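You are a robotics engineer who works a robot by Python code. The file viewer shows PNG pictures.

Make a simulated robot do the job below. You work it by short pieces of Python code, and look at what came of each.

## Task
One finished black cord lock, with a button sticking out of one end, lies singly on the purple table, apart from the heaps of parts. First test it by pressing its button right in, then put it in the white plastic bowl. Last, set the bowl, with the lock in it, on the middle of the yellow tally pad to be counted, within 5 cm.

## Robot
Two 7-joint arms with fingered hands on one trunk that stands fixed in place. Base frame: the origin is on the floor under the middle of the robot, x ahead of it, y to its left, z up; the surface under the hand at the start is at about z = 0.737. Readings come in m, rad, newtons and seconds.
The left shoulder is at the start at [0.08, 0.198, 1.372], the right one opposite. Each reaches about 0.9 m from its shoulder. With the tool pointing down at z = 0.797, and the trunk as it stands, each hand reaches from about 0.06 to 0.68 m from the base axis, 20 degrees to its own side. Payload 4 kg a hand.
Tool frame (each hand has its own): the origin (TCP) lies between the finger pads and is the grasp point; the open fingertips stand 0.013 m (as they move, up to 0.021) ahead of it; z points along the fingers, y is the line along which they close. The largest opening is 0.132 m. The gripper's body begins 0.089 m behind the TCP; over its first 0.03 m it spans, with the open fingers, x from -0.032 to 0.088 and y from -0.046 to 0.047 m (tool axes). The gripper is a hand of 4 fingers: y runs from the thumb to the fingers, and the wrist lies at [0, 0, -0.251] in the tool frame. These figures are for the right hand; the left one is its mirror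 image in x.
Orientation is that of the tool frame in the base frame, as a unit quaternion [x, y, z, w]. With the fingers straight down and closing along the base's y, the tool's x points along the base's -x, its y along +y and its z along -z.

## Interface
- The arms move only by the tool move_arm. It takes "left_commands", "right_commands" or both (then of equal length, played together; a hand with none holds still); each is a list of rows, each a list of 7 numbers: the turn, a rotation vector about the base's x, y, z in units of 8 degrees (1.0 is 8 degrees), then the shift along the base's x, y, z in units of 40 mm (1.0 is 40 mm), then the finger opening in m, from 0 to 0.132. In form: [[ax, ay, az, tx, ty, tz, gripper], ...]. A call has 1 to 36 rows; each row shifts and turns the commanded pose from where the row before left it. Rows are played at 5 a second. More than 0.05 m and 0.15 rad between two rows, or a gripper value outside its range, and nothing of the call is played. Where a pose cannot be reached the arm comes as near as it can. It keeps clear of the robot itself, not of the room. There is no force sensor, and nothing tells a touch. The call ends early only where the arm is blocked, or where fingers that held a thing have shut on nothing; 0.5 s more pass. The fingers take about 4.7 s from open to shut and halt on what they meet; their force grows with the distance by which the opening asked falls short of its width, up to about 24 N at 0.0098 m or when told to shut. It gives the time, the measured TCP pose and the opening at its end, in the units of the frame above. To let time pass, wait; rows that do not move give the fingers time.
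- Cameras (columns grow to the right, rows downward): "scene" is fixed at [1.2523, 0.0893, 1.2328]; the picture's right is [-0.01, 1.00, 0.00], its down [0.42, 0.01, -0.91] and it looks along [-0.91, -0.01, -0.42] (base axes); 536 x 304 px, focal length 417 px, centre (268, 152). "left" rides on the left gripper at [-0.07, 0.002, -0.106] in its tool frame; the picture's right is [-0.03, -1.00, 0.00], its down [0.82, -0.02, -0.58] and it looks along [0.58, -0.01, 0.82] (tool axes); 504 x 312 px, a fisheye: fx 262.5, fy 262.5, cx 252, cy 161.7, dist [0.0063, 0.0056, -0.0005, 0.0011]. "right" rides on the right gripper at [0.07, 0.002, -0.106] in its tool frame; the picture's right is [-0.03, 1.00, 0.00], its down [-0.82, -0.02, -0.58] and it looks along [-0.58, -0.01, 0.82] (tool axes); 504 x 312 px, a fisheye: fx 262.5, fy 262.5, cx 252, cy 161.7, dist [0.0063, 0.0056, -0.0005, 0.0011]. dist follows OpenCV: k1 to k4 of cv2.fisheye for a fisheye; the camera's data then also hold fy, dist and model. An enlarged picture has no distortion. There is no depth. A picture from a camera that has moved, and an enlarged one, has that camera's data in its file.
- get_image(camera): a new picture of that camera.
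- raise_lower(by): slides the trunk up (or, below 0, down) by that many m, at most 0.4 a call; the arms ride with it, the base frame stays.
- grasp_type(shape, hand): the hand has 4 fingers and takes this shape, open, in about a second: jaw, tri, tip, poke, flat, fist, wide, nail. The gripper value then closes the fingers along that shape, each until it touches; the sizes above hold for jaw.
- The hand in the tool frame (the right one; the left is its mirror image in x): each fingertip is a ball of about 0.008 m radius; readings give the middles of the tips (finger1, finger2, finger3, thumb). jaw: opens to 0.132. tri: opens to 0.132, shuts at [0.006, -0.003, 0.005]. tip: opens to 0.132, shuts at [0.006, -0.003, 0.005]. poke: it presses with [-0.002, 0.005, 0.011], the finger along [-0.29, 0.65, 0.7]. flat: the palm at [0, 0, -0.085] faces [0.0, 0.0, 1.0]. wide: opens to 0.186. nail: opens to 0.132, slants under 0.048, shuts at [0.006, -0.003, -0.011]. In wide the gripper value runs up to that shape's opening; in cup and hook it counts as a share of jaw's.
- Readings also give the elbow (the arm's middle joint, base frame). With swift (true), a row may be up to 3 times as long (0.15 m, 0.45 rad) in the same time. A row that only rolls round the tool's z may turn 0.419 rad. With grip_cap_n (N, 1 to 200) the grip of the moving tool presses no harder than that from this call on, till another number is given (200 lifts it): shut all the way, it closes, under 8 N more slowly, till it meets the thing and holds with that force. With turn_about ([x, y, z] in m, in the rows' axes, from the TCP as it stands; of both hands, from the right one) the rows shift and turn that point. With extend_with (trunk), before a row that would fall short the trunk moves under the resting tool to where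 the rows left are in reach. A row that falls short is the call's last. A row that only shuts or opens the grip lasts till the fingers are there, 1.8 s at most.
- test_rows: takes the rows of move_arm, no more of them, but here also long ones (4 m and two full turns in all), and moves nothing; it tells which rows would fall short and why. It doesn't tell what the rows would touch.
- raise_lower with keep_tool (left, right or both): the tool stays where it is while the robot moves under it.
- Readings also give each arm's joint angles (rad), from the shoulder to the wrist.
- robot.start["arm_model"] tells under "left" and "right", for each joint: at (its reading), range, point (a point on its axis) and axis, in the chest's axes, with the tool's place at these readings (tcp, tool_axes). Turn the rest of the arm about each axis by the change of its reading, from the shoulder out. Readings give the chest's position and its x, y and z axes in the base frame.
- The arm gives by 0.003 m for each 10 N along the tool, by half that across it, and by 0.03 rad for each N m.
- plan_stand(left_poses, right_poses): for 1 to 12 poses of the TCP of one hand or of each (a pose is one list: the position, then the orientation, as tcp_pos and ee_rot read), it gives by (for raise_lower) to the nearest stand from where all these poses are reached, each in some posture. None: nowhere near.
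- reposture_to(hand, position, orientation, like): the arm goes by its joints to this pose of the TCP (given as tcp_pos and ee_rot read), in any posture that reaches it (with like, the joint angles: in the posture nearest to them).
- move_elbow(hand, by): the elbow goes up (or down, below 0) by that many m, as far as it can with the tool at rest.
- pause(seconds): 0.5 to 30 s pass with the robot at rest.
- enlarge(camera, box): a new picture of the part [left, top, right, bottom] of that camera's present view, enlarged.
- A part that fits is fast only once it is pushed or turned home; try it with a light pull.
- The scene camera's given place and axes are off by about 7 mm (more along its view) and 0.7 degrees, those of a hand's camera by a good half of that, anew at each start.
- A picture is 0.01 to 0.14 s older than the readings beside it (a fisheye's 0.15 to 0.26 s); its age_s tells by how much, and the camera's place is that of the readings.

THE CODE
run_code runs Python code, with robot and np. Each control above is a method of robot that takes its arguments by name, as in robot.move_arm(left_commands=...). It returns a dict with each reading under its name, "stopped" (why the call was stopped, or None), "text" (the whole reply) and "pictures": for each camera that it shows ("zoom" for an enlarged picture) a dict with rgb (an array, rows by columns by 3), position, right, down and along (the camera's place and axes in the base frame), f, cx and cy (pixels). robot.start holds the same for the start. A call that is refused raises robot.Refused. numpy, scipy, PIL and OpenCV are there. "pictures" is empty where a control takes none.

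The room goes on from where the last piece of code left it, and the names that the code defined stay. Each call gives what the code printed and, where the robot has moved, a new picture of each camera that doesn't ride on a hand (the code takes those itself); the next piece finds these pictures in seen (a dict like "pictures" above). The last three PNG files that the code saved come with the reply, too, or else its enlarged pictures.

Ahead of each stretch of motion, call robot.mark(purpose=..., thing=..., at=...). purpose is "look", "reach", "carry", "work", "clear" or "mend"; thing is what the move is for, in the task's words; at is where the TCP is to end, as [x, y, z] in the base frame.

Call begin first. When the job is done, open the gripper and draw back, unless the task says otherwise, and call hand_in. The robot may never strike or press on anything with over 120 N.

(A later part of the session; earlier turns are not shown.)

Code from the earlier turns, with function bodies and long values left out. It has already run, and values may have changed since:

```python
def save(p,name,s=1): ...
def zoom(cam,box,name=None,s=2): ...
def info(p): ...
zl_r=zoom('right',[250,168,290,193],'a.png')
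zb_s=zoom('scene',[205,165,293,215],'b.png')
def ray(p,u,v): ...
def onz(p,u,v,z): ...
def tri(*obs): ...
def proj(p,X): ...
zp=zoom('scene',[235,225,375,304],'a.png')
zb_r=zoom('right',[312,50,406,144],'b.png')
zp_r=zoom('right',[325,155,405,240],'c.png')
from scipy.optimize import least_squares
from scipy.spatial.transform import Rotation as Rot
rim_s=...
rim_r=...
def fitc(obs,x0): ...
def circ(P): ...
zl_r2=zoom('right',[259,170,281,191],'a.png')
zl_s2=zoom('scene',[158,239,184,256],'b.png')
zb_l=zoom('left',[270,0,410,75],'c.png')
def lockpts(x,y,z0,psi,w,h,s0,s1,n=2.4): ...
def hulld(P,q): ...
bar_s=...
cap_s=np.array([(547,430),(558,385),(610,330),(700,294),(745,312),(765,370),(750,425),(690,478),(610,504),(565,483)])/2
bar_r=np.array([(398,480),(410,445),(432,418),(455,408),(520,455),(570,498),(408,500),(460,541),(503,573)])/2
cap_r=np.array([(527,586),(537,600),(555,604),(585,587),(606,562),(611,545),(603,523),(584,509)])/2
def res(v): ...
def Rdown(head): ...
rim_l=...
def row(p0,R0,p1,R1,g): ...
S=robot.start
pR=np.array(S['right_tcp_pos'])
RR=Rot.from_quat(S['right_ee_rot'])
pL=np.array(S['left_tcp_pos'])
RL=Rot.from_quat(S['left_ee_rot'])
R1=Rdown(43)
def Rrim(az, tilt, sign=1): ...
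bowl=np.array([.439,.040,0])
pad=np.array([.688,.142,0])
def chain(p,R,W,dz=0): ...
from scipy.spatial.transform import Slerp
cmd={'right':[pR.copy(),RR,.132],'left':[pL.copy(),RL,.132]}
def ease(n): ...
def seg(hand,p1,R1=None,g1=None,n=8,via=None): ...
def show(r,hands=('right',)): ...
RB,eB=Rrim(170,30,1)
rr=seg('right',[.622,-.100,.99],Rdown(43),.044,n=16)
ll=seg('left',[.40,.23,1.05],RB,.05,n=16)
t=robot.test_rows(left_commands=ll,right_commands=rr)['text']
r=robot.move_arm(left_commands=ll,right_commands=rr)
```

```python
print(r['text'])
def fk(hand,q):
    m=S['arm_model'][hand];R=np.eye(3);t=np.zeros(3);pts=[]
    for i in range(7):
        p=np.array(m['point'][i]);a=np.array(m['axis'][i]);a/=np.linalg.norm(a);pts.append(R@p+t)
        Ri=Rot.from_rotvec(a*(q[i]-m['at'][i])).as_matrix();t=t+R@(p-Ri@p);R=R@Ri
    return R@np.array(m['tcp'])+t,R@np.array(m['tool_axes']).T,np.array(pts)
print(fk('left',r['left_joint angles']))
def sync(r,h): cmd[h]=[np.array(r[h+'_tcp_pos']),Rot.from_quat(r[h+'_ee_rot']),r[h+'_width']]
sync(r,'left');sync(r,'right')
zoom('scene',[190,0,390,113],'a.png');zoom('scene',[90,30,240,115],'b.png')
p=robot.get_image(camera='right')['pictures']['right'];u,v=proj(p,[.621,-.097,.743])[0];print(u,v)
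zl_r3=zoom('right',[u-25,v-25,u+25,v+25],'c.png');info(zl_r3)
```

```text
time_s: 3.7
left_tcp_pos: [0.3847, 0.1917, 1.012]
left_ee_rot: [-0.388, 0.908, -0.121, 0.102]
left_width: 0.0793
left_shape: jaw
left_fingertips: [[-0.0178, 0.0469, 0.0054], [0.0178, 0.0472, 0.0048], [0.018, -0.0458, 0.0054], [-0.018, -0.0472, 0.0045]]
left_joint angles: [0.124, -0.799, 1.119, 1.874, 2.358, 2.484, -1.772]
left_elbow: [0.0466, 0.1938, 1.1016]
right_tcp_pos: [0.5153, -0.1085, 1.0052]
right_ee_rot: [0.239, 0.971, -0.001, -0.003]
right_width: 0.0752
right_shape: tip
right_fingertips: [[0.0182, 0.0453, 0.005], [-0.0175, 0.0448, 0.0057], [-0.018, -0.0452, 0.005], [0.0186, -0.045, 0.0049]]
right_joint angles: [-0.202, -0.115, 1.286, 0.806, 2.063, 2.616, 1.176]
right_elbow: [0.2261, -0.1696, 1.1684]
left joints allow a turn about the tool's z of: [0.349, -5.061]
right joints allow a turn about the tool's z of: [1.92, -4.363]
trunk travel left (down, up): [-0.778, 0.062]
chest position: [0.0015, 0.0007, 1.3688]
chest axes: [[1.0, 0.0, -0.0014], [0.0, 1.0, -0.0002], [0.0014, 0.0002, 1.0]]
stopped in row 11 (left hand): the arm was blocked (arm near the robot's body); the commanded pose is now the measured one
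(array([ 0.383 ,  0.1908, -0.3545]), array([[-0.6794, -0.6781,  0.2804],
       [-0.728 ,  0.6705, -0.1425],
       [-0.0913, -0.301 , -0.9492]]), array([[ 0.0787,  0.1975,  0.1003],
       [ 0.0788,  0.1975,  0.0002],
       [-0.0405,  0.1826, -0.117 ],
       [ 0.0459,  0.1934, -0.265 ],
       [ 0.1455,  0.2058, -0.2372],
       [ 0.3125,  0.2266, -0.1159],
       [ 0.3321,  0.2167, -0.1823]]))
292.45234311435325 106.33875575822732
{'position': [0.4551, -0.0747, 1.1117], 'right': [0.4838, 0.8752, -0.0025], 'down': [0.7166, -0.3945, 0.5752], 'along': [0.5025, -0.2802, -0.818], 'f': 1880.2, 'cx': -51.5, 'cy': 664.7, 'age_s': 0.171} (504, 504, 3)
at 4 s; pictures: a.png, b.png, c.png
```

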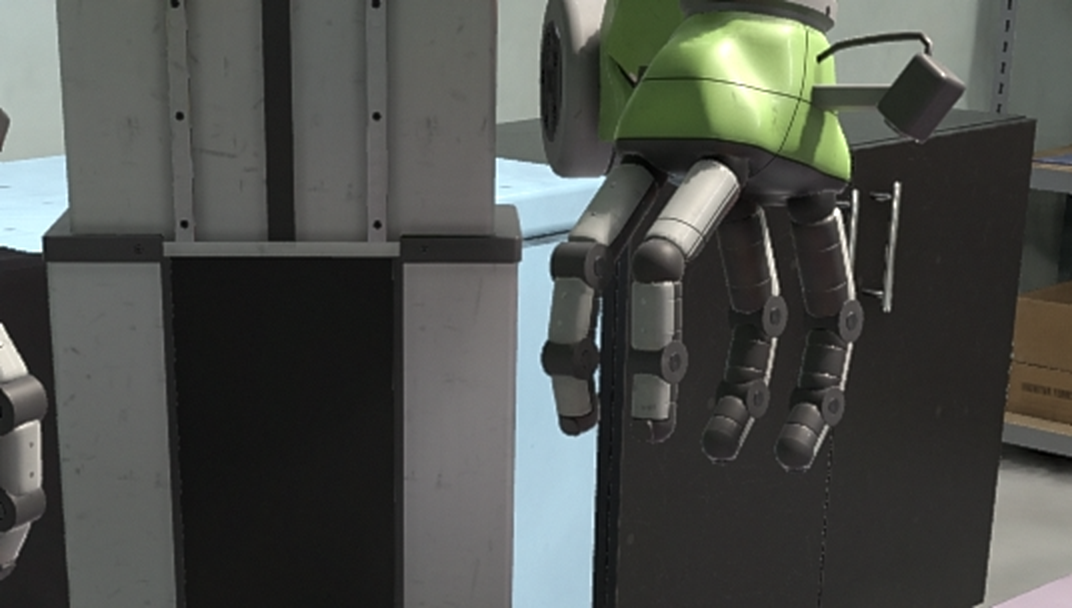

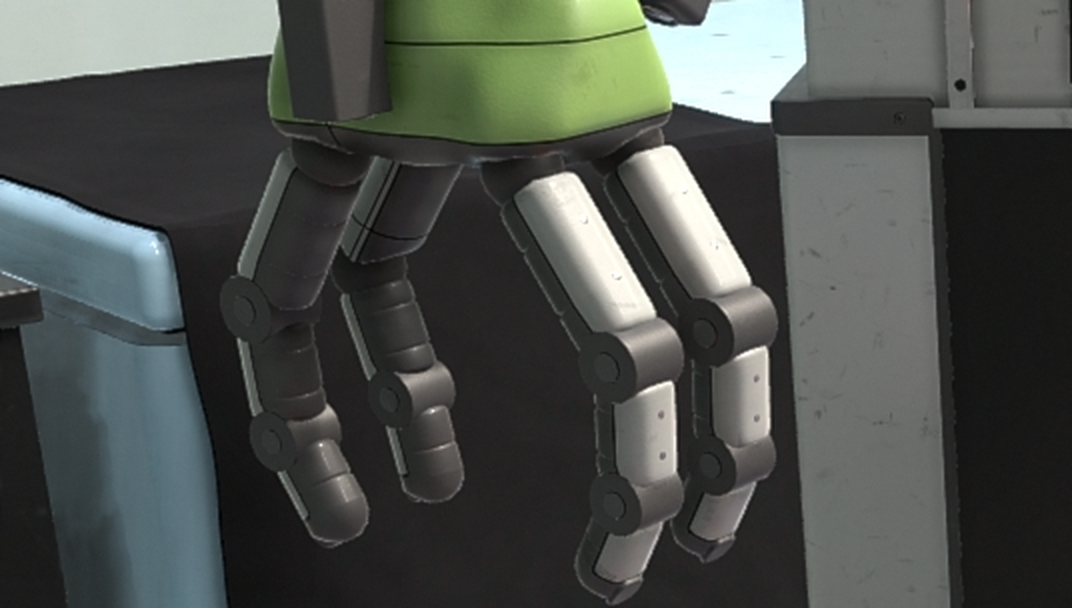

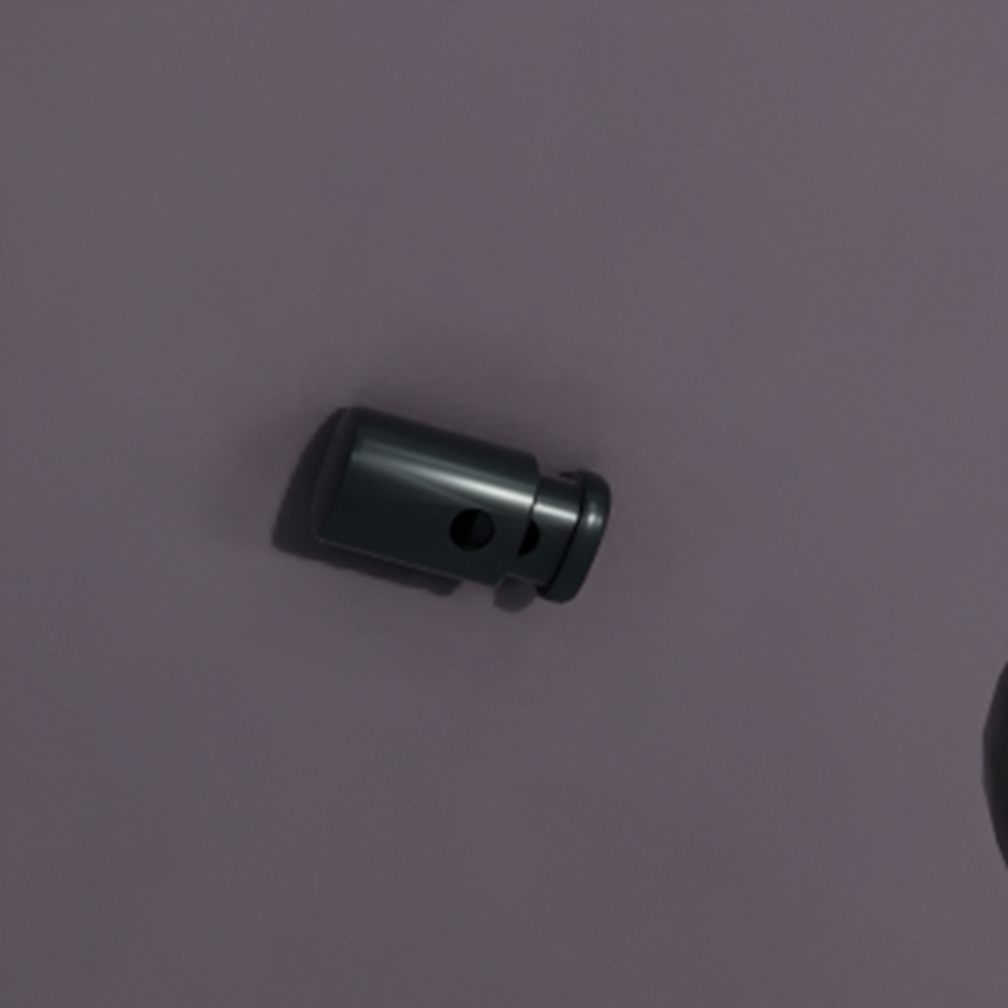

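```python
print('hole',tri((zl_r3,472/2,529/2),(zl_r,509/2,540/2)))
a=onz(zl_r3,318/2,540/2,.745);b=onz(zl_r3,495/2,585/2,.745);print(np.degrees(np.arctan2(*(b-a)[1::-1])))
a=onz(zl_r3,358/2,407/2,.742);b=onz(zl_r3,536/2,455/2,.742);print(np.degrees(np.arctan2(*(b-a)[1::-1])))
rr=seg('right',[.627,-.104,.985],Rdown(45),.042,n=10)
ll=seg('left',[.475,.21,1.04],RB,.05,n=10,via=[[.44,.185,1.02]])
t=robot.test_rows(left_commands=ll,right_commands=rr)['text'];print(t)
assert 'every row is in reach' in t
robot.mark(purpose='reach',thing='finished black cord lock',at=[.627,-.104,.805])
r=robot.move_arm(left_commands=ll,right_commands=rr);show(r,('right','left'))
assert r['stopped'] is None
r=robot.raise_lower(by=-.18);show(r,('right','left'));print(r['chest position'])
for h in cmd: cmd[h][0]=cmd[h][0]+[0,0,-.18]
p=robot.get_image(camera='right')['pictures']['right'];save(p,'a.png',2)
p2=robot.get_image(camera='left')['pictures']['left'];save(p2,'b.png',2)
```

```text
hole (array([ 0.6136, -0.0971,  0.7589]), [0.0010678102491834334, 0.0010678102491834263])
46.21360308669712
45.69972880876748
every row is in reach
left fingertips at the last pose, as now bent (base frame): [[0.44, 0.233, 1.013], [0.434, 0.198, 1.013], [0.513, 0.184, 1.06], [0.52, 0.219, 1.06]]
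right fingertips at the last pose, as now bent (base frame): [[0.645, -0.06, 0.98], [0.671, -0.086, 0.98], [0.607, -0.149, 0.98], [0.582, -0.124, 0.98]]
t 6.8 stopped None
right [0.6254, -0.105, 0.9853] [0.382, 0.924, 0.0, 0.004] w 0.0413 
 tips [[0.0181, 0.0288, 0.0051], [-0.0178, 0.0291, 0.0047], [-0.018, -0.0292, 0.005], [0.0174, -0.029, 0.0047]] 
 q [-0.171, 0.485, 0.677, 0.695, 2.264, 2.347, 1.651]
left [0.4743, 0.208, 1.0408] [-0.621, 0.74, -0.197, 0.165] w 0.05 
 tips [[-0.0174, 0.0323, 0.0046], [0.0174, 0.0313, 0.0052], [0.0174, -0.0319, 0.005], [-0.0172, -0.0339, 0.0046]] 
 q [0.119, -0.478, 0.88, 1.916, 2.464, 2.279, -1.047]
t 9.6 stopped None
right [0.6267, -0.1045, 0.8069] [0.382, 0.924, 0.0, 0.004] w 0.0413 
 tips [[0.0181, 0.0288, 0.0051], [-0.0178, 0.0291, 0.0047], [-0.018, -0.0292, 0.005], [0.0174, -0.029, 0.0047]] 
 q [-0.171, 0.483, 0.684, 0.682, 2.274, 2.334, 1.662]
left [0.4752, 0.2085, 0.8618] [-0.621, 0.74, -0.197, 0.165] w 0.05 
 tips [[-0.0174, 0.0323, 0.0046], [0.0174, 0.0313, 0.0052], [0.0181, -0.0325, 0.0055], [-0.0172, -0.0339, 0.0046]] 
 q [0.12, -0.468, 0.86, 1.927, 2.466, 2.279, -1.047]
[0.0021, -0.0003, 1.1907]
at 10 s; pictures: scene, a.png, b.png
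```

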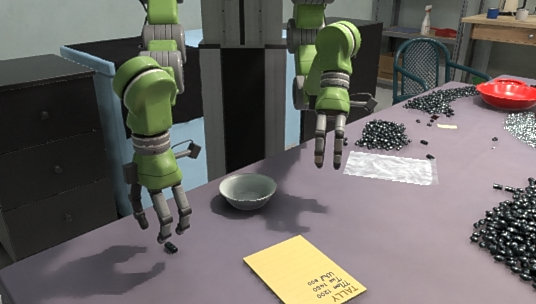

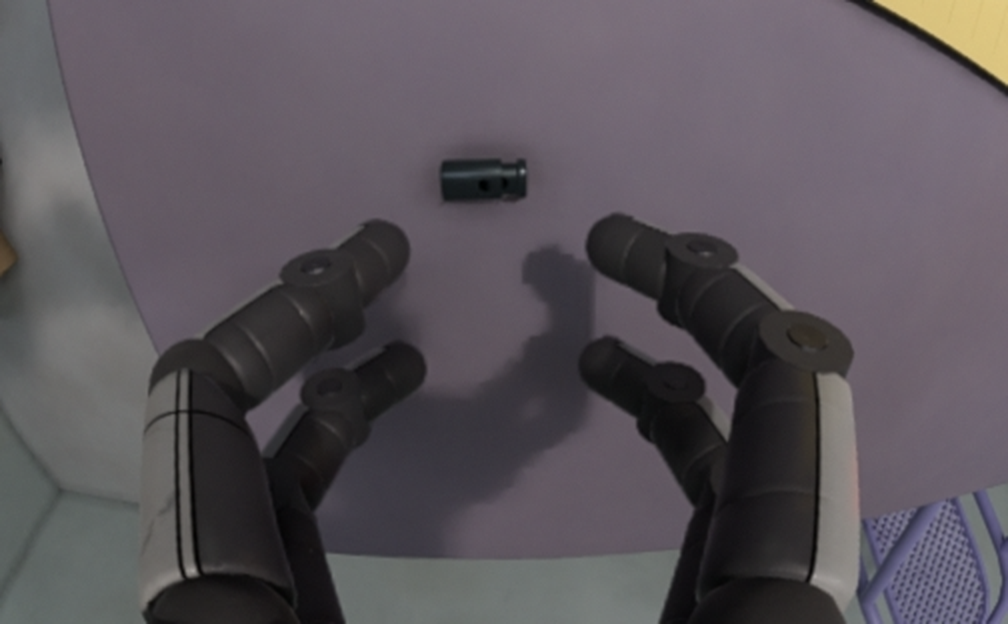

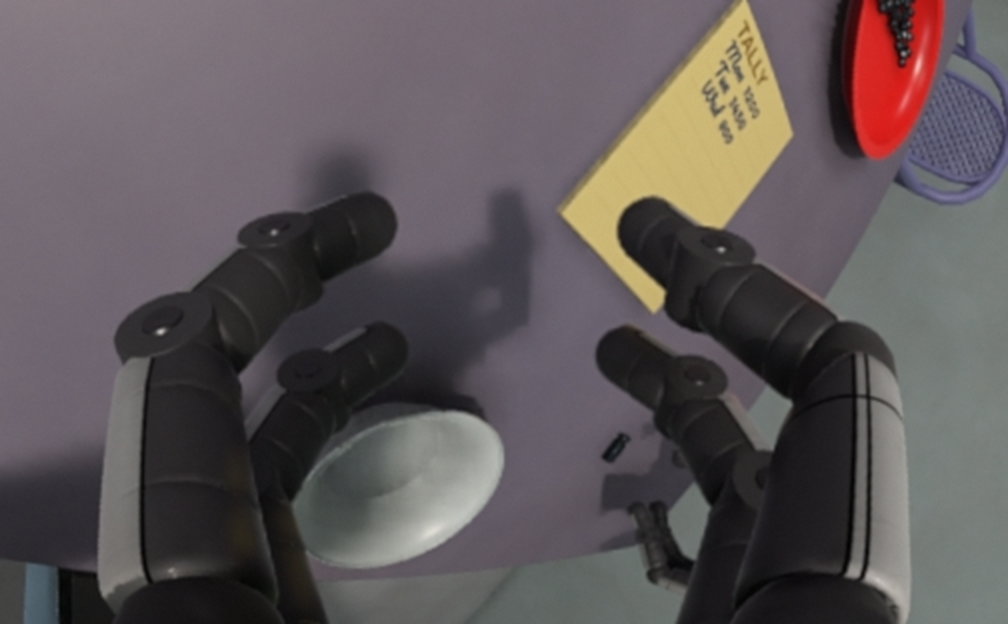

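```python
r4=r
zl_r4=zoom('right',[207,55,277,125],'a.png');info(zl_r4)
zf_r4=zoom('right',[170,70,330,230],'b.png');info(zf_r4)
zf_s4=zoom('scene',[115,200,215,257],'c.png');info(zf_s4)
def tipsW(r,h): return np.array(r[h+'_tcp_pos'])+Rot.from_quat(r[h+'_ee_rot']).apply(np.array(r[h+'_fingertips']))
T=tipsW(r4,'right');print(T);print(proj(zf_r4,T)*2);print(proj(zf_s4,T)*2)
```

```text
{'position': [0.5767, -0.0526, 0.9111], 'right': [0.7234, 0.6904, 0.0018], 'down': [0.5604, -0.5887, 0.5825], 'along': [0.4032, -0.4204, -0.8128], 'f': 1716.4, 'cx': 322.3, 'cy': 745.2, 'age_s': 0.193} (504, 504, 3)
{'position': [0.5767, -0.0526, 0.9111], 'right': [0.7234, 0.6904, 0.0018], 'down': [0.5604, -0.5887, 0.5825], 'along': [0.4032, -0.4204, -0.8128], 'f': 768.1, 'cx': 258.6, 'cy': 290.9, 'age_s': 0.193} (504, 504, 3)
{'position': [1.2523, 0.0893, 1.2328], 'right': [-0.0132, 0.9999, 0.0], 'down': [0.4189, 0.0055, -0.908], 'along': [-0.9079, -0.0119, -0.4189], 'f': 2224.4, 'cx': 817.3, 'cy': -256.0, 'age_s': 0.098} (304, 536, 3)
[[ 0.6343 -0.0713  0.8018]
 [ 0.6599 -0.0965  0.8024]
 [ 0.6189 -0.1379  0.8019]
 [ 0.5939 -0.1128  0.802 ]]
[[882.1824 320.5107]
 [842.2093 681.8992]
 [207.012  693.138 ]
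 [145.4758 346.9979]]
[[722.4122 275.3898]
 [535.659  362.5101]
 [350.8196 219.1377]
 [532.6552 139.3173]]
at 10 s; pictures: a.png, b.png, c.png
```

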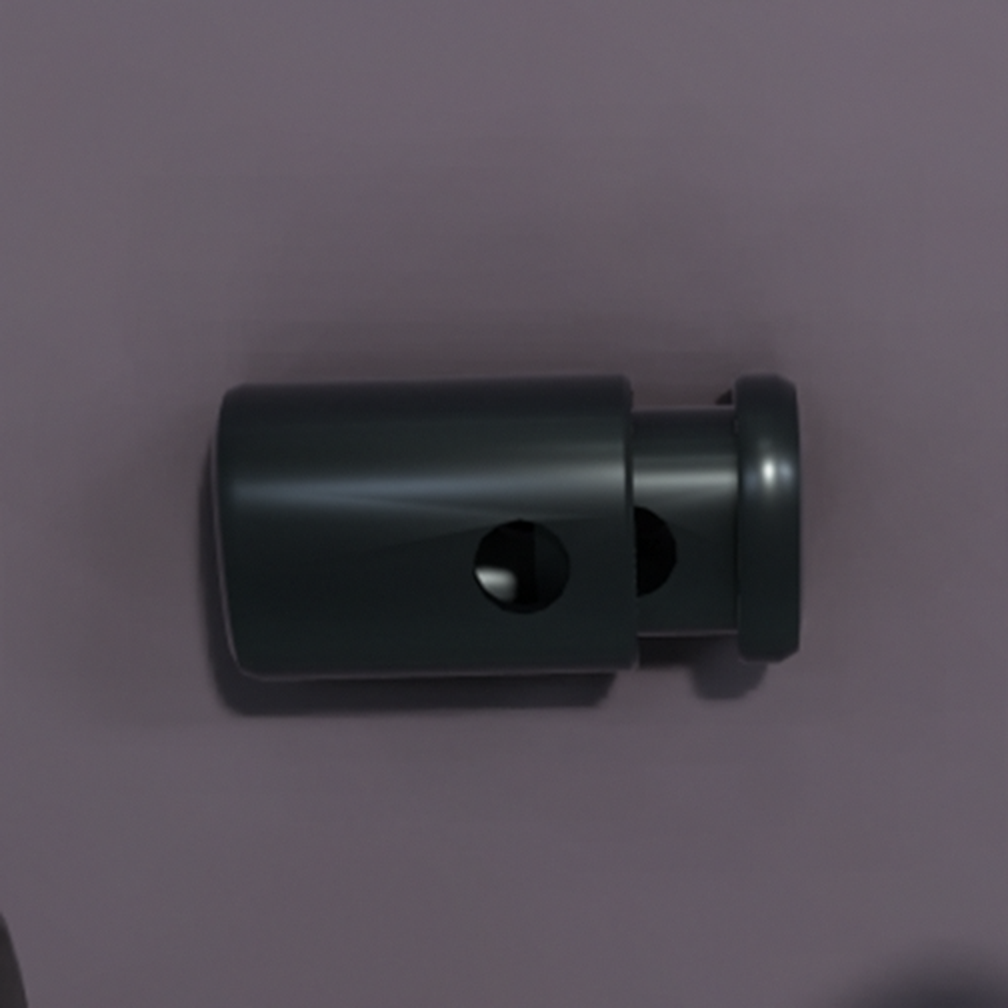

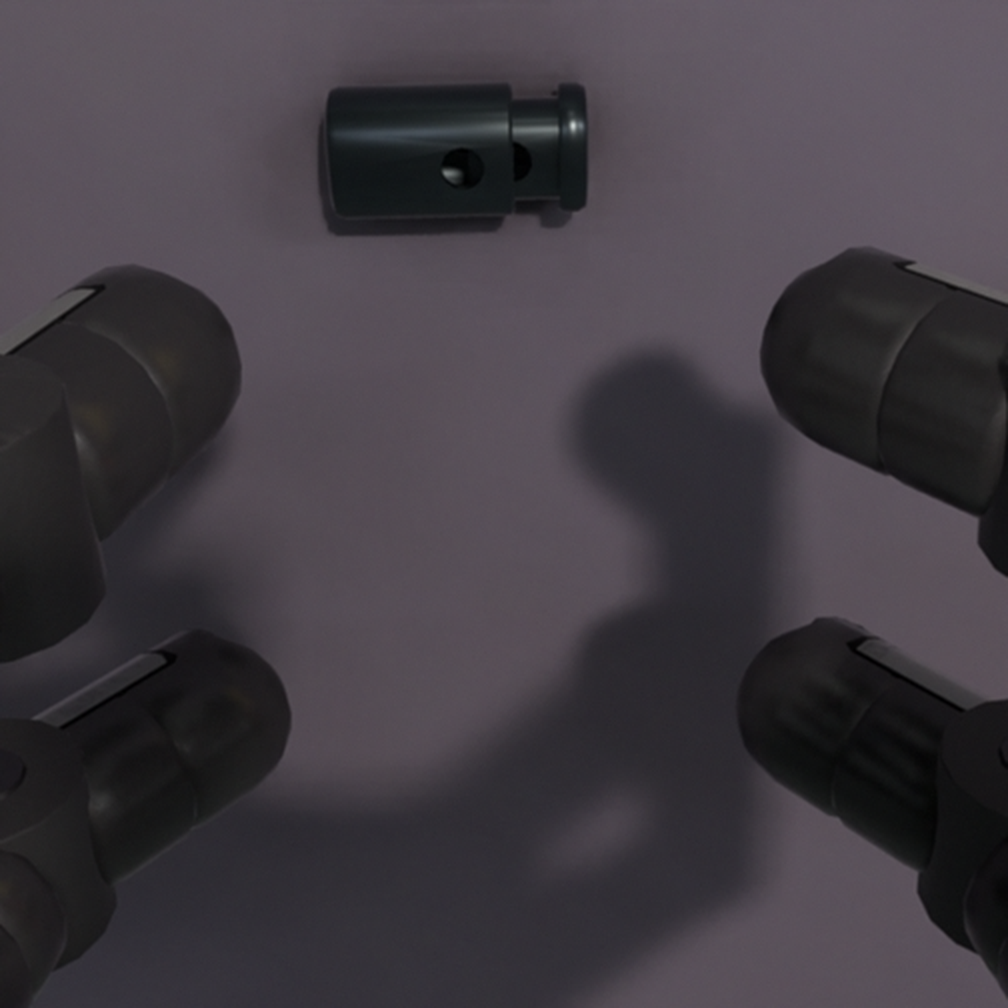

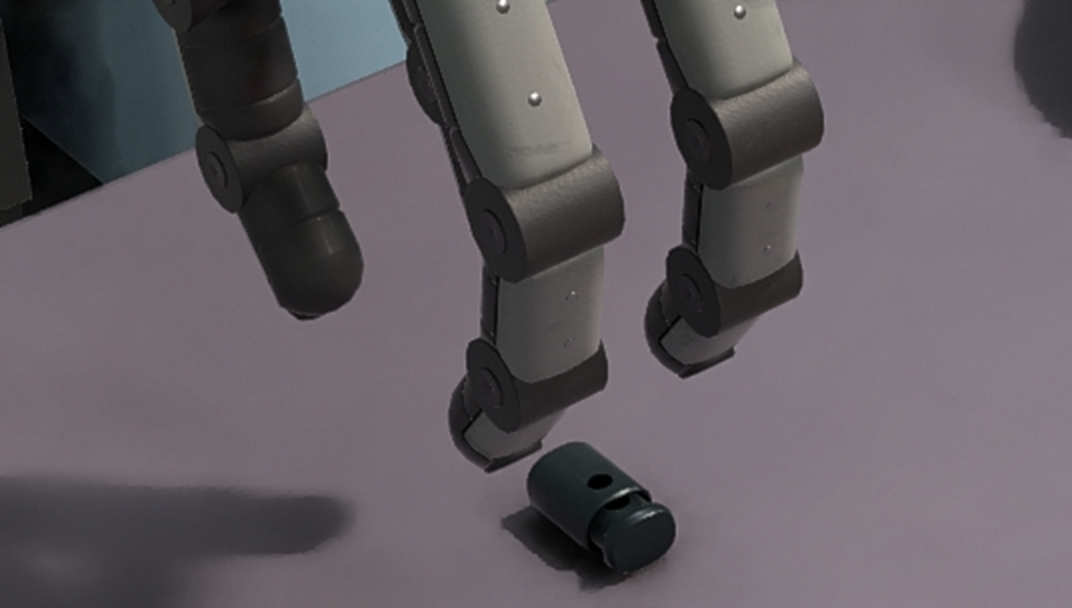

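```python
zl_l4=zoom('left',[288,204,328,244],'a.png');info(zl_l4)
zp_l4=zoom('left',[265,20,410,165],'b.png');info(zp_l4)
zb_l4=zoom('left',[130,80,350,300],'c.png');info(zb_l4)
print(proj(zb_l4,tipsW(r4,'left'))*2)
```

```text
{'position': [0.4321, 0.2876, 0.9544], 'right': [0.858, -0.1249, 0.4984], 'down': [-0.4077, -0.7558, 0.5124], 'along': [0.3126, -0.6429, -0.6992], 'f': 1880.2, 'cx': -168.5, 'cy': -215.2, 'age_s': 0.168} (504, 504, 3)
{'position': [0.4321, 0.2876, 0.9544], 'right': [0.858, -0.1249, 0.4984], 'down': [-0.4077, -0.7558, 0.5124], 'along': [0.3126, -0.6429, -0.6992], 'f': 698.0, 'cx': -34.9, 'cy': 488.4, 'age_s': 0.168} (504, 504, 3)
{'position': [0.4321, 0.2876, 0.9544], 'right': [0.858, -0.1249, 0.4984], 'down': [-0.4077, -0.7558, 0.5124], 'along': [0.3126, -0.6429, -0.6992], 'f': 509.0, 'cx': 283.2, 'cy': 179.5, 'age_s': 0.168} (504, 504, 3)
[[306.9943 169.7077]
 [345.1938 396.912 ]
 [796.8235 408.1867]
 [855.333  183.7535]]
at 10 s; pictures: a.png, b.png, c.png
```

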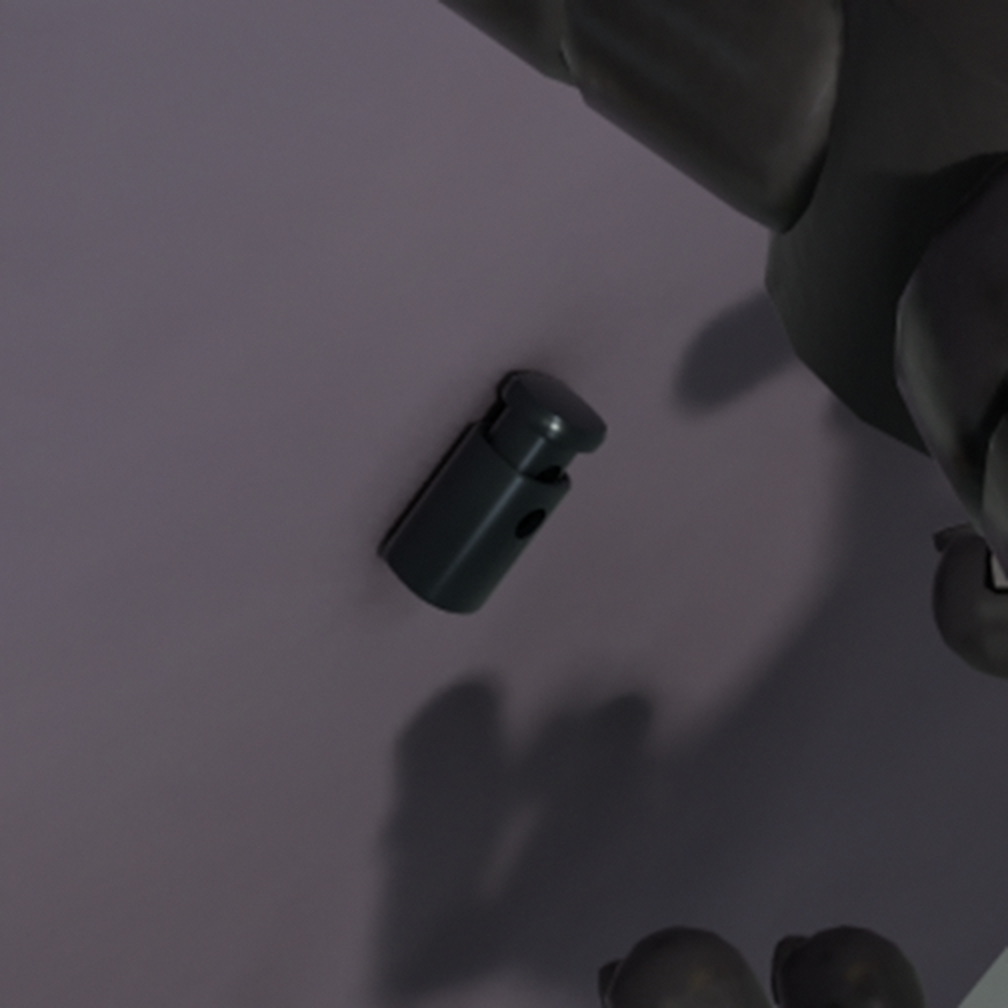

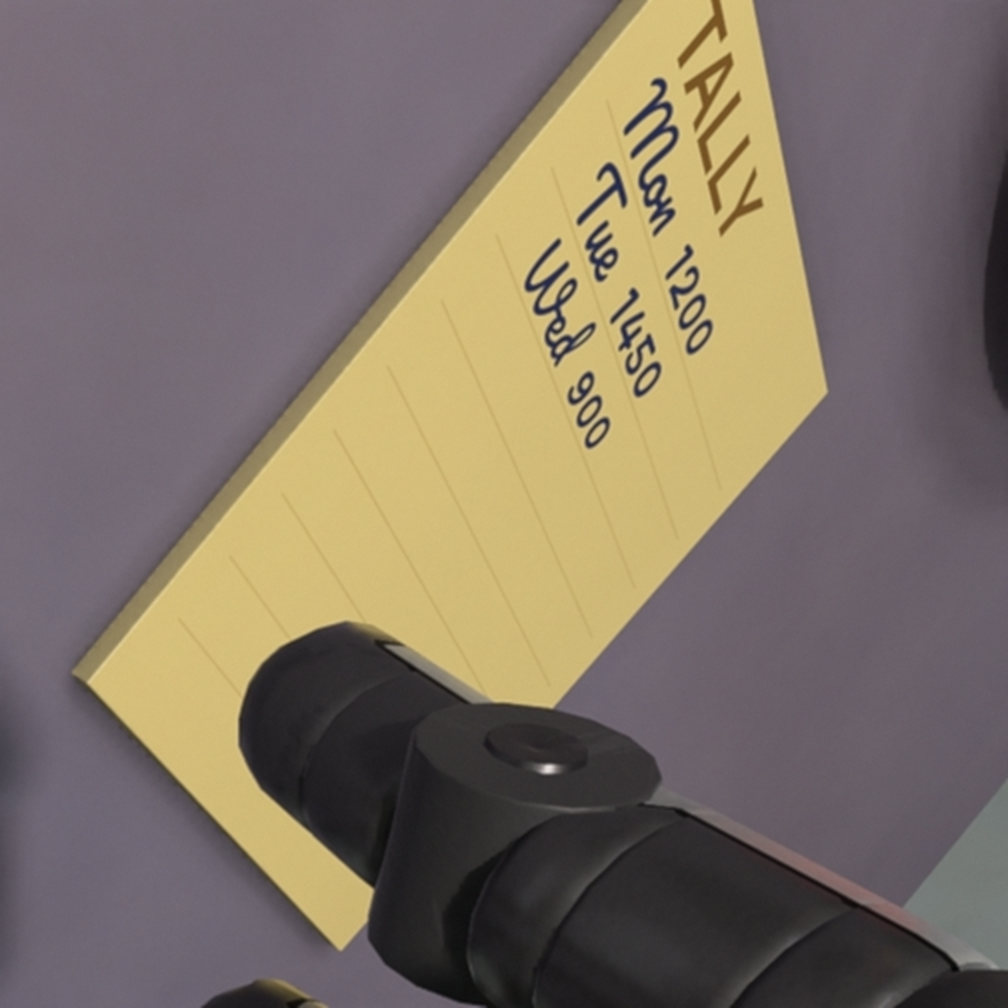

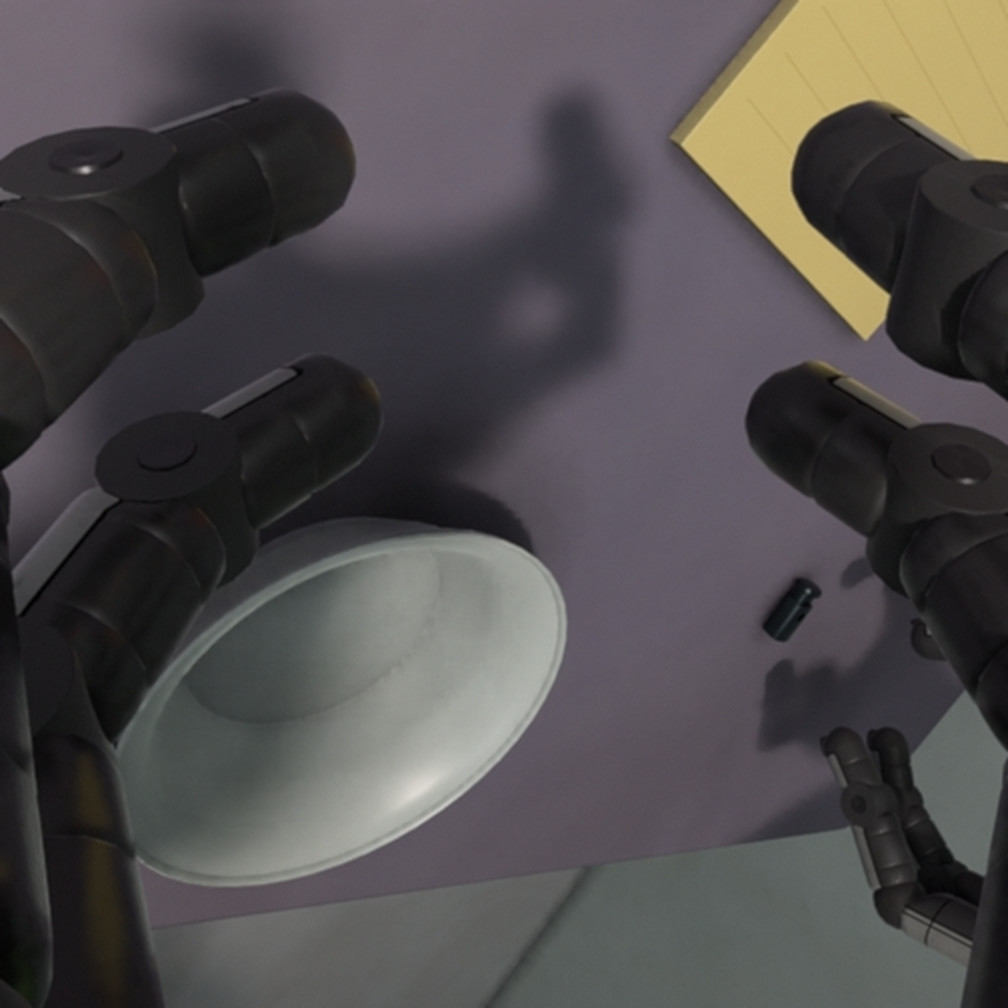

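```python
def corr(p,c,e=None):
    M=np.c_[p['right'],p['down'],p['along']];q=dict(p)
    if e is not None: c=c+e
    q['position']=np.array(p['position'])+M@c[:3];M2=M@Rot.from_rotvec(c[3:]).as_matrix()
    q['right'],q['down'],q['along']=M2.T;return q
TR=tipsW(r4,'right');TL=tipsW(r4,'left')
ballobs=[('r4',zf_r4,TR[3],[(132,264),(170,271),(208,292),(230,325),(242,368),(235,402),(218,428)]),
('r4',zf_r4,TR[0],[(836,252),(795,277),(772,312),(761,355),(768,390),(792,425)]),
('r4',zf_r4,TR[1],[(812,622),(775,638),(748,668),(737,705),(742,738),(765,770)]),
('r4',zf_r4,TR[2],[(225,635),(262,655),(283,685),(291,718),(284,745),(268,770)]),
('s',zf_s4,TR[2],[(363,262),(358,290),(340,308),(290,311),(352,235)]),
('s',zf_s4,TR[1],[(448,415),(452,395),(455,440),(465,453)]),
('s',zf_s4,TR[0],[(644,320),(650,298),(650,345),(660,359)]),
('l4',zl_l4,TR[3],[(685,926),(640,943),(730,945),(618,975)]),
('l4',zl_l4,TR[2],[(850,926),(890,940),(812,939),(912,968)]),
('l4',zl_l4,TR[0],[(932,595),(945,550),(945,640),(985,672)]),
('l4',zb_l4,TL[0],[(295,91),(335,116),(355,160),(345,198),(322,222)]),
('l4',zb_l4,TL[1],[(330,356),(368,377),(384,410),(375,442),(355,467)]),
('l4',zb_l4,TL[2],[(800,363),(765,380),(745,418),(753,450),(775,474)]),
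('l4',zb_l4,TL[3],[(845,105),(810,130),(791,175),(798,208),(820,235)])]
ptobs=[('r0',zl_r,0,(509,540)),('r3',zl_r3,0,(472,529)),('r4',zl_r4,0,(522,566)),('s',zl_s2,0,(536,228)),('l4',zl_l4,0,(530,523)),
('s',zp,1,(61,260)),('r0',zp_r,1,(127,389)),('l4',zp_l4,1,(341,950)),
('s',zp,2,(497,78)),('l4',zp_l4,2,(88,682)),('r0',zp_r,3,(457,860)),('l4',zp_l4,3,(828,391)),('s',zp,4,(1008,493))]
rim_l4=np.array([(566,620),(548,570),(480,534),(400,537),(280,582),(190,650),(545,700),(470,790),(350,862),(240,886),(160,873)])/2
cobs=[('s',zb_s,rim_s),('r0',zb_r,rim_r),('l0',zb_l,rim_l),('l4',zb_l4,rim_l4)]
poses=['r0','r3','r4','l0','l4']
def unpack(x):
    C={'s':x[0:6],'r':x[6:12],'l':x[12:18]};E={k:x[18+6*i:24+6*i] for i,k in enumerate(poses)};n=18+6*len(poses)
    return C,E,x[n:n+15].reshape(5,3),x[n+15:n+19]
def resb(x):
    C,E,P,B=unpack(x);o=[]
    o+=list(C['s']/np.array([.005,.005,.008,.008,.008,.008]))
    for k in 'rl':o+=list(C[k]/np.array([.003]*3+[.005]*3))
    for k in E:o+=list(E[k]/np.array([.0004]*3+[.0012]*3))
    cam=lambda k,p:corr(p,C[k[0]],E.get(k))
    for k,p,X,pts in ballobs:
        q=cam(k,p)
        for u,v in pts:
            O,d=ray(q,u/2,v/2);o.append((np.linalg.norm(np.cross(X-O,d))-.008)/.0007)
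    for k,p,i,(u,v) in ptobs:
        q=cam(k,p);D=(P[i]-q['position'])@q['along'];o+=list((proj(q,P[i])[0]-[u/2,v/2])*D/q['f']/.0004)
    for k,p,pts in cobs:
        q=cam(k,p);o+=[(np.linalg.norm(onz(q,u,v,B[2])[:2]-B[:2])-B[3])/.0015 for u,v in pts]
    o+=list((P[2:,2]-P[1,2])/.0003)+list((P[1]+P[4]-P[2]-P[3])[:2]/.0004)
    return np.array(o)
x0=np.r_[np.zeros(18+6*len(poses)),[.62,-.097,.75,.65,.04,.745,.577,.145,.745,.8,.145,.745,.724,.245,.745],[.44,.04,.778,.064]]
sb=least_squares(resb,x0,x_scale=.001);CC,EE,PP,BB=unpack(sb.x)
sd=np.sqrt(np.diag(np.linalg.inv(sb.jac.T@sb.jac)))
print(CC,'\n',EE,'\n',PP,BB,'cost',sb.cost,len(sb.fun),np.abs(sb.fun).max());print(unpack(sd)[2][0])
print('pad mid',PP[1:].mean(0))
```

```text
{'s': array([ 0.0019, -0.0032,  0.0018,  0.0057,  0.0039,  0.001 ]), 'r': array([ 0.0011, -0.0014, -0.0022,  0.0062, -0.0021,  0.0002]), 'l': array([ 0.0008, -0.0024,  0.0067, -0.0073,  0.0027,  0.0062])} 
 {'r0': array([-0.0001, -0.    , -0.0001, -0.0001, -0.0002,  0.0003]), 'r3': array([-0.0001, -0.0001, -0.    ,  0.0004, -0.0003, -0.0001]), 'r4': array([ 0.0002,  0.0001,  0.0001,  0.    ,  0.0004, -0.0002]), 'l0': array([ 0.0002, -0.0002, -0.0003,  0.0009,  0.0006,  0.0001]), 'l4': array([-0.0001,  0.0002,  0.0004, -0.0013, -0.0004,  0.0003])} 
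 [[ 0.6123 -0.0961  0.753 ]
 [ 0.6426  0.0407  0.7473]
 [ 0.5695  0.148   0.7473]
 [ 0.7909  0.1414  0.7473]
 [ 0.7178  0.2486  0.7473]] [0.4339 0.0393 0.7801 0.064 ] cost 31.59419497617412 201 2.2372002829500293
[0.0003 0.0003 0.0004]
pad mid [0.6802 0.1447 0.7473]
at 10 s; pictures: none, as the robot has not moved
```

```python
cam=lambda k,p:corr(p,CC[k[0]],EE.get(k))
bar_r4=np.array([(235,386),(400,381),(620,375),(217,440),(222,560),(238,660),(260,678),(450,674),(625,670),(637,640)])/2
cap_r4=np.array([(745,376),(780,375),(799,420),(802,520),(800,630),(780,660),(745,659),(737,500)])/2
bar_l4=np.array([(384,555),(410,588),(445,609),(475,612),(520,555),(570,487),(430,490),(478,423)])/2
cap_l4=np.array([(503,390),(522,370),(560,381),(595,410),(606,432),(592,451)])/2
V=[(cam('s',zl_s2),bar_s,cap_s),(cam('r0',zl_r2),bar_r,cap_r),(cam('r4',zl_r4),bar_r4,cap_r4),(cam('l4',zl_l4),bar_l4,cap_l4)]
def res(v):
    psi,w,h,Lb,g,L,x,y,z0,n=v;o=[]
    for p,b,c in V:
        k=((np.array([x,y,z0])-p['position'])@p['along'])/p['f']*1000
        o+=list(k*hulld(proj(p,lockpts(x,y,z0,psi,w,h,-L/2,-L/2+Lb,n)),b))+list(k*hulld(proj(p,lockpts(x,y,z0,psi,w,h,-L/2+Lb+g,L/2,n)),c))
    return np.array(o)
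s=least_squares(res,[.78,.014,.012,.019,.005,.027,.612,-.096,.741,2.4],x_scale=[.1]+[.001]*8+[.3])
print(np.degrees(s.x[0]),s.x,np.abs(s.fun).max());LK=s.x
# pad thickness at corner b from the left camera, at a and c from the scene
for k,p,i,uv in(('l4',zp_l4,2,(72,673)),('s',zp,1,(62,283)),('s',zp,4,(1006,515)),('r0',zp_r,1,(120,372))):
    q=cam(k,p);zs=np.linspace(.73,.747,171);e=[np.linalg.norm(proj(q,[*PP[i][:2],z])[0]*2-uv) for z in zs];print(k,zs[np.argmin(e)],min(e))
print(Rot.from_quat(r4['right_ee_rot']).as_matrix(), cmd['right'][0])
zoom('scene',[132,216,188,250],'a.png');zoom('left',[300,235,345,280],'b.png');
```

```text
44.97908072121764 [ 0.785   0.0132  0.0109  0.0196  0.0053  0.0274  0.6118 -0.0966  0.7416
  2.8442] 0.7150908399049533
l4 0.7421 0.4507028952209546
s 0.7404999999999999 0.453359537915677
s 0.7412 0.36834801224485236
r0 0.7419 0.6047366712394235
[[-0.708   0.7061  0.0074]
 [ 0.7061  0.7081 -0.0031]
 [-0.0074  0.0031 -1.    ]] [ 0.627 -0.104  0.805]
at 10 s; pictures: a.png, b.png
```

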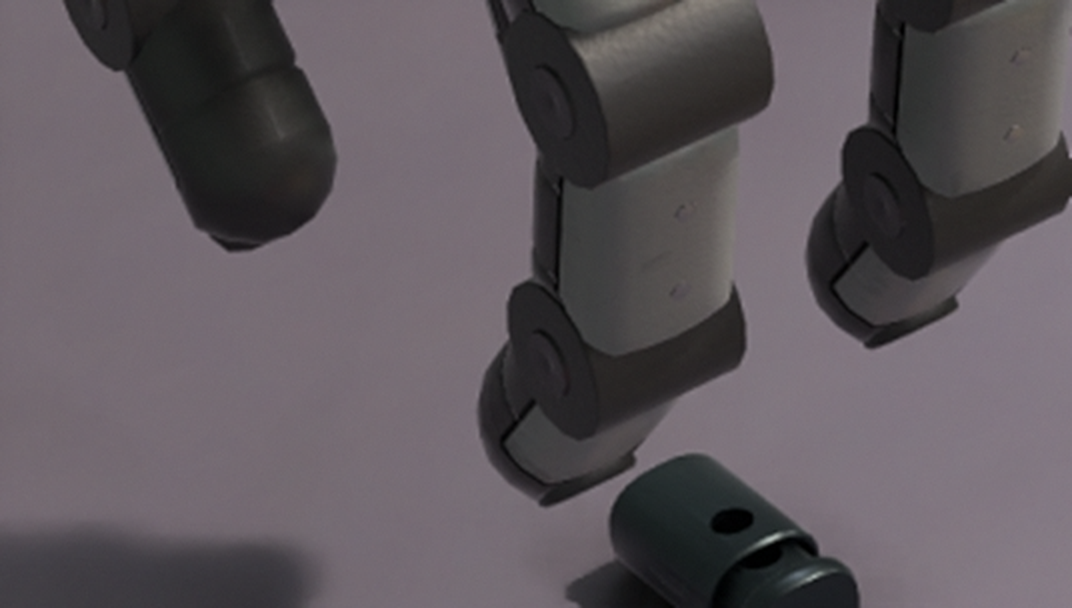

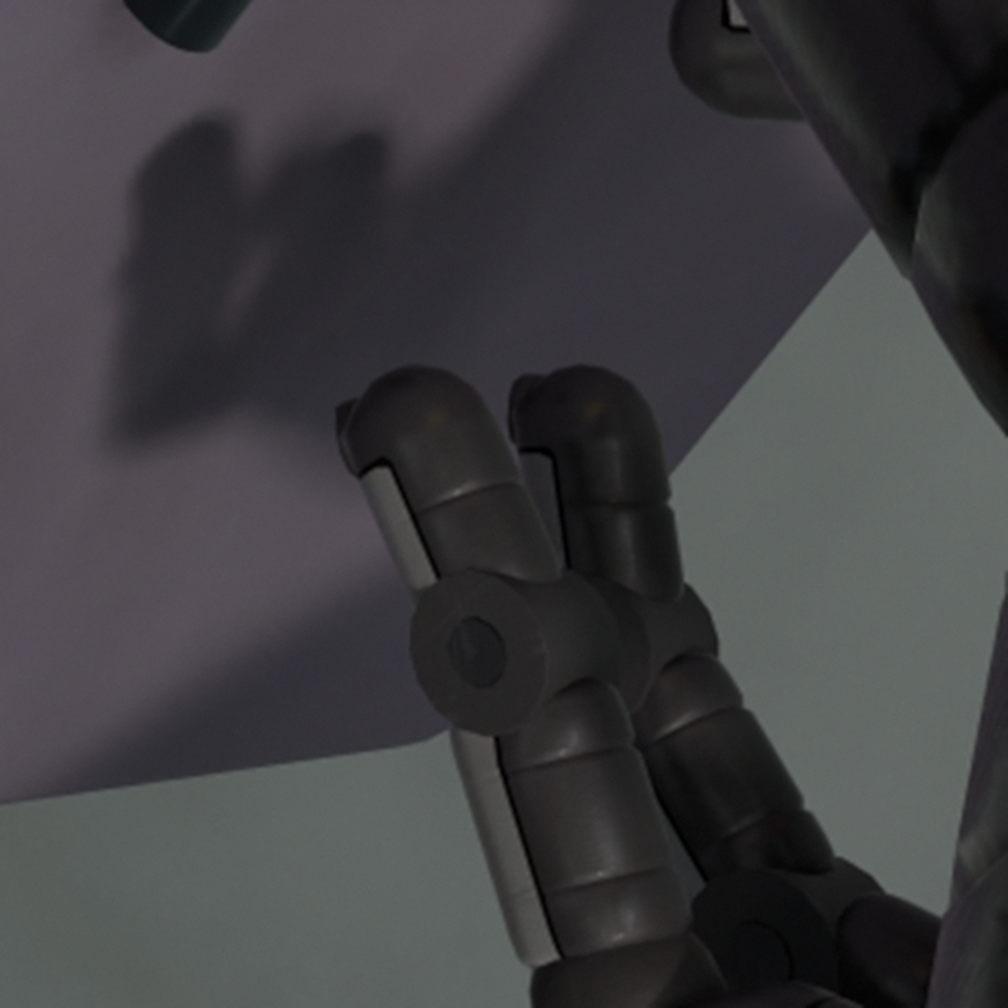

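```python
cmd['right'][0]=np.array(r4['right_tcp_pos'])
xt=Rdown(45).apply([1,0,0]);yt=Rdown(45).apply([0,1,0])
G=np.array([LK[6],LK[7],.7558])-.0179*xt;print(G)
robot.mark(purpose='reach',thing='finished black cord lock',at=G.tolist())
r=robot.move_arm(right_commands=seg('right',G,g1=.036,n=8));show(r);r5=r
print(tipsW(r,'right'))
def look_lock(X,sz=40):
    out={}
    for c,nm,s_ in(('right','a.png',60),('left','b.png',22),('scene','c.png',26)):
        p=robot.get_image(camera=c)['pictures'][c];u,v=proj(corr(p,CC[c[0]]),X)[0]
        H,W=p['rgb'].shape[:2];sv=s_*(.57 if c=='scene' else 1)
        try: out[c]=corr(zoom(c,[float(max(0,u-s_)),float(max(0,v-sv)),float(min(W,u+s_)),float(min(H,v+sv))],nm),CC[c[0]])
        except Exception as e: print(c,e)
    return out
Z5=look_lock([LK[6],LK[7],.748])
for c in Z5: print(c,proj(Z5[c],tipsW(r,'right')[[0,3]])*2,proj(Z5[c],PP[0])*2)
```

```text
[ 0.6245 -0.1092  0.7558]
t 11.5 stopped None
right [0.6235, -0.1082, 0.7551] [0.382, 0.924, 0.0, 0.004] w 0.0358 
 tips [[0.0173, 0.0266, 0.0051], [-0.0181, 0.0258, 0.0053], [-0.0172, -0.0259, 0.0045], [0.0178, -0.0263, 0.0056]] 
 q [-0.164, 0.482, 0.552, 0.721, 2.377, 2.173, 1.758]
[[ 0.6301 -0.0772  0.75  ]
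 [ 0.6546 -0.1027  0.75  ]
 [ 0.6174 -0.1387  0.7506]
 [ 0.5924 -0.1143  0.7493]]
right [[952.2731 519.8154]
 [ 65.1539 528.1333]] [[515.3164 565.3499]]
left [[627.5522 324.435 ]
 [365.0538 666.0454]] [[520.6619 515.0989]]
scene [[704.2435 414.1373]
 [391.4544 162.7525]] [[534.4123 262.4919]]
at 12 s; pictures: scene, a.png, b.png, c.png
```

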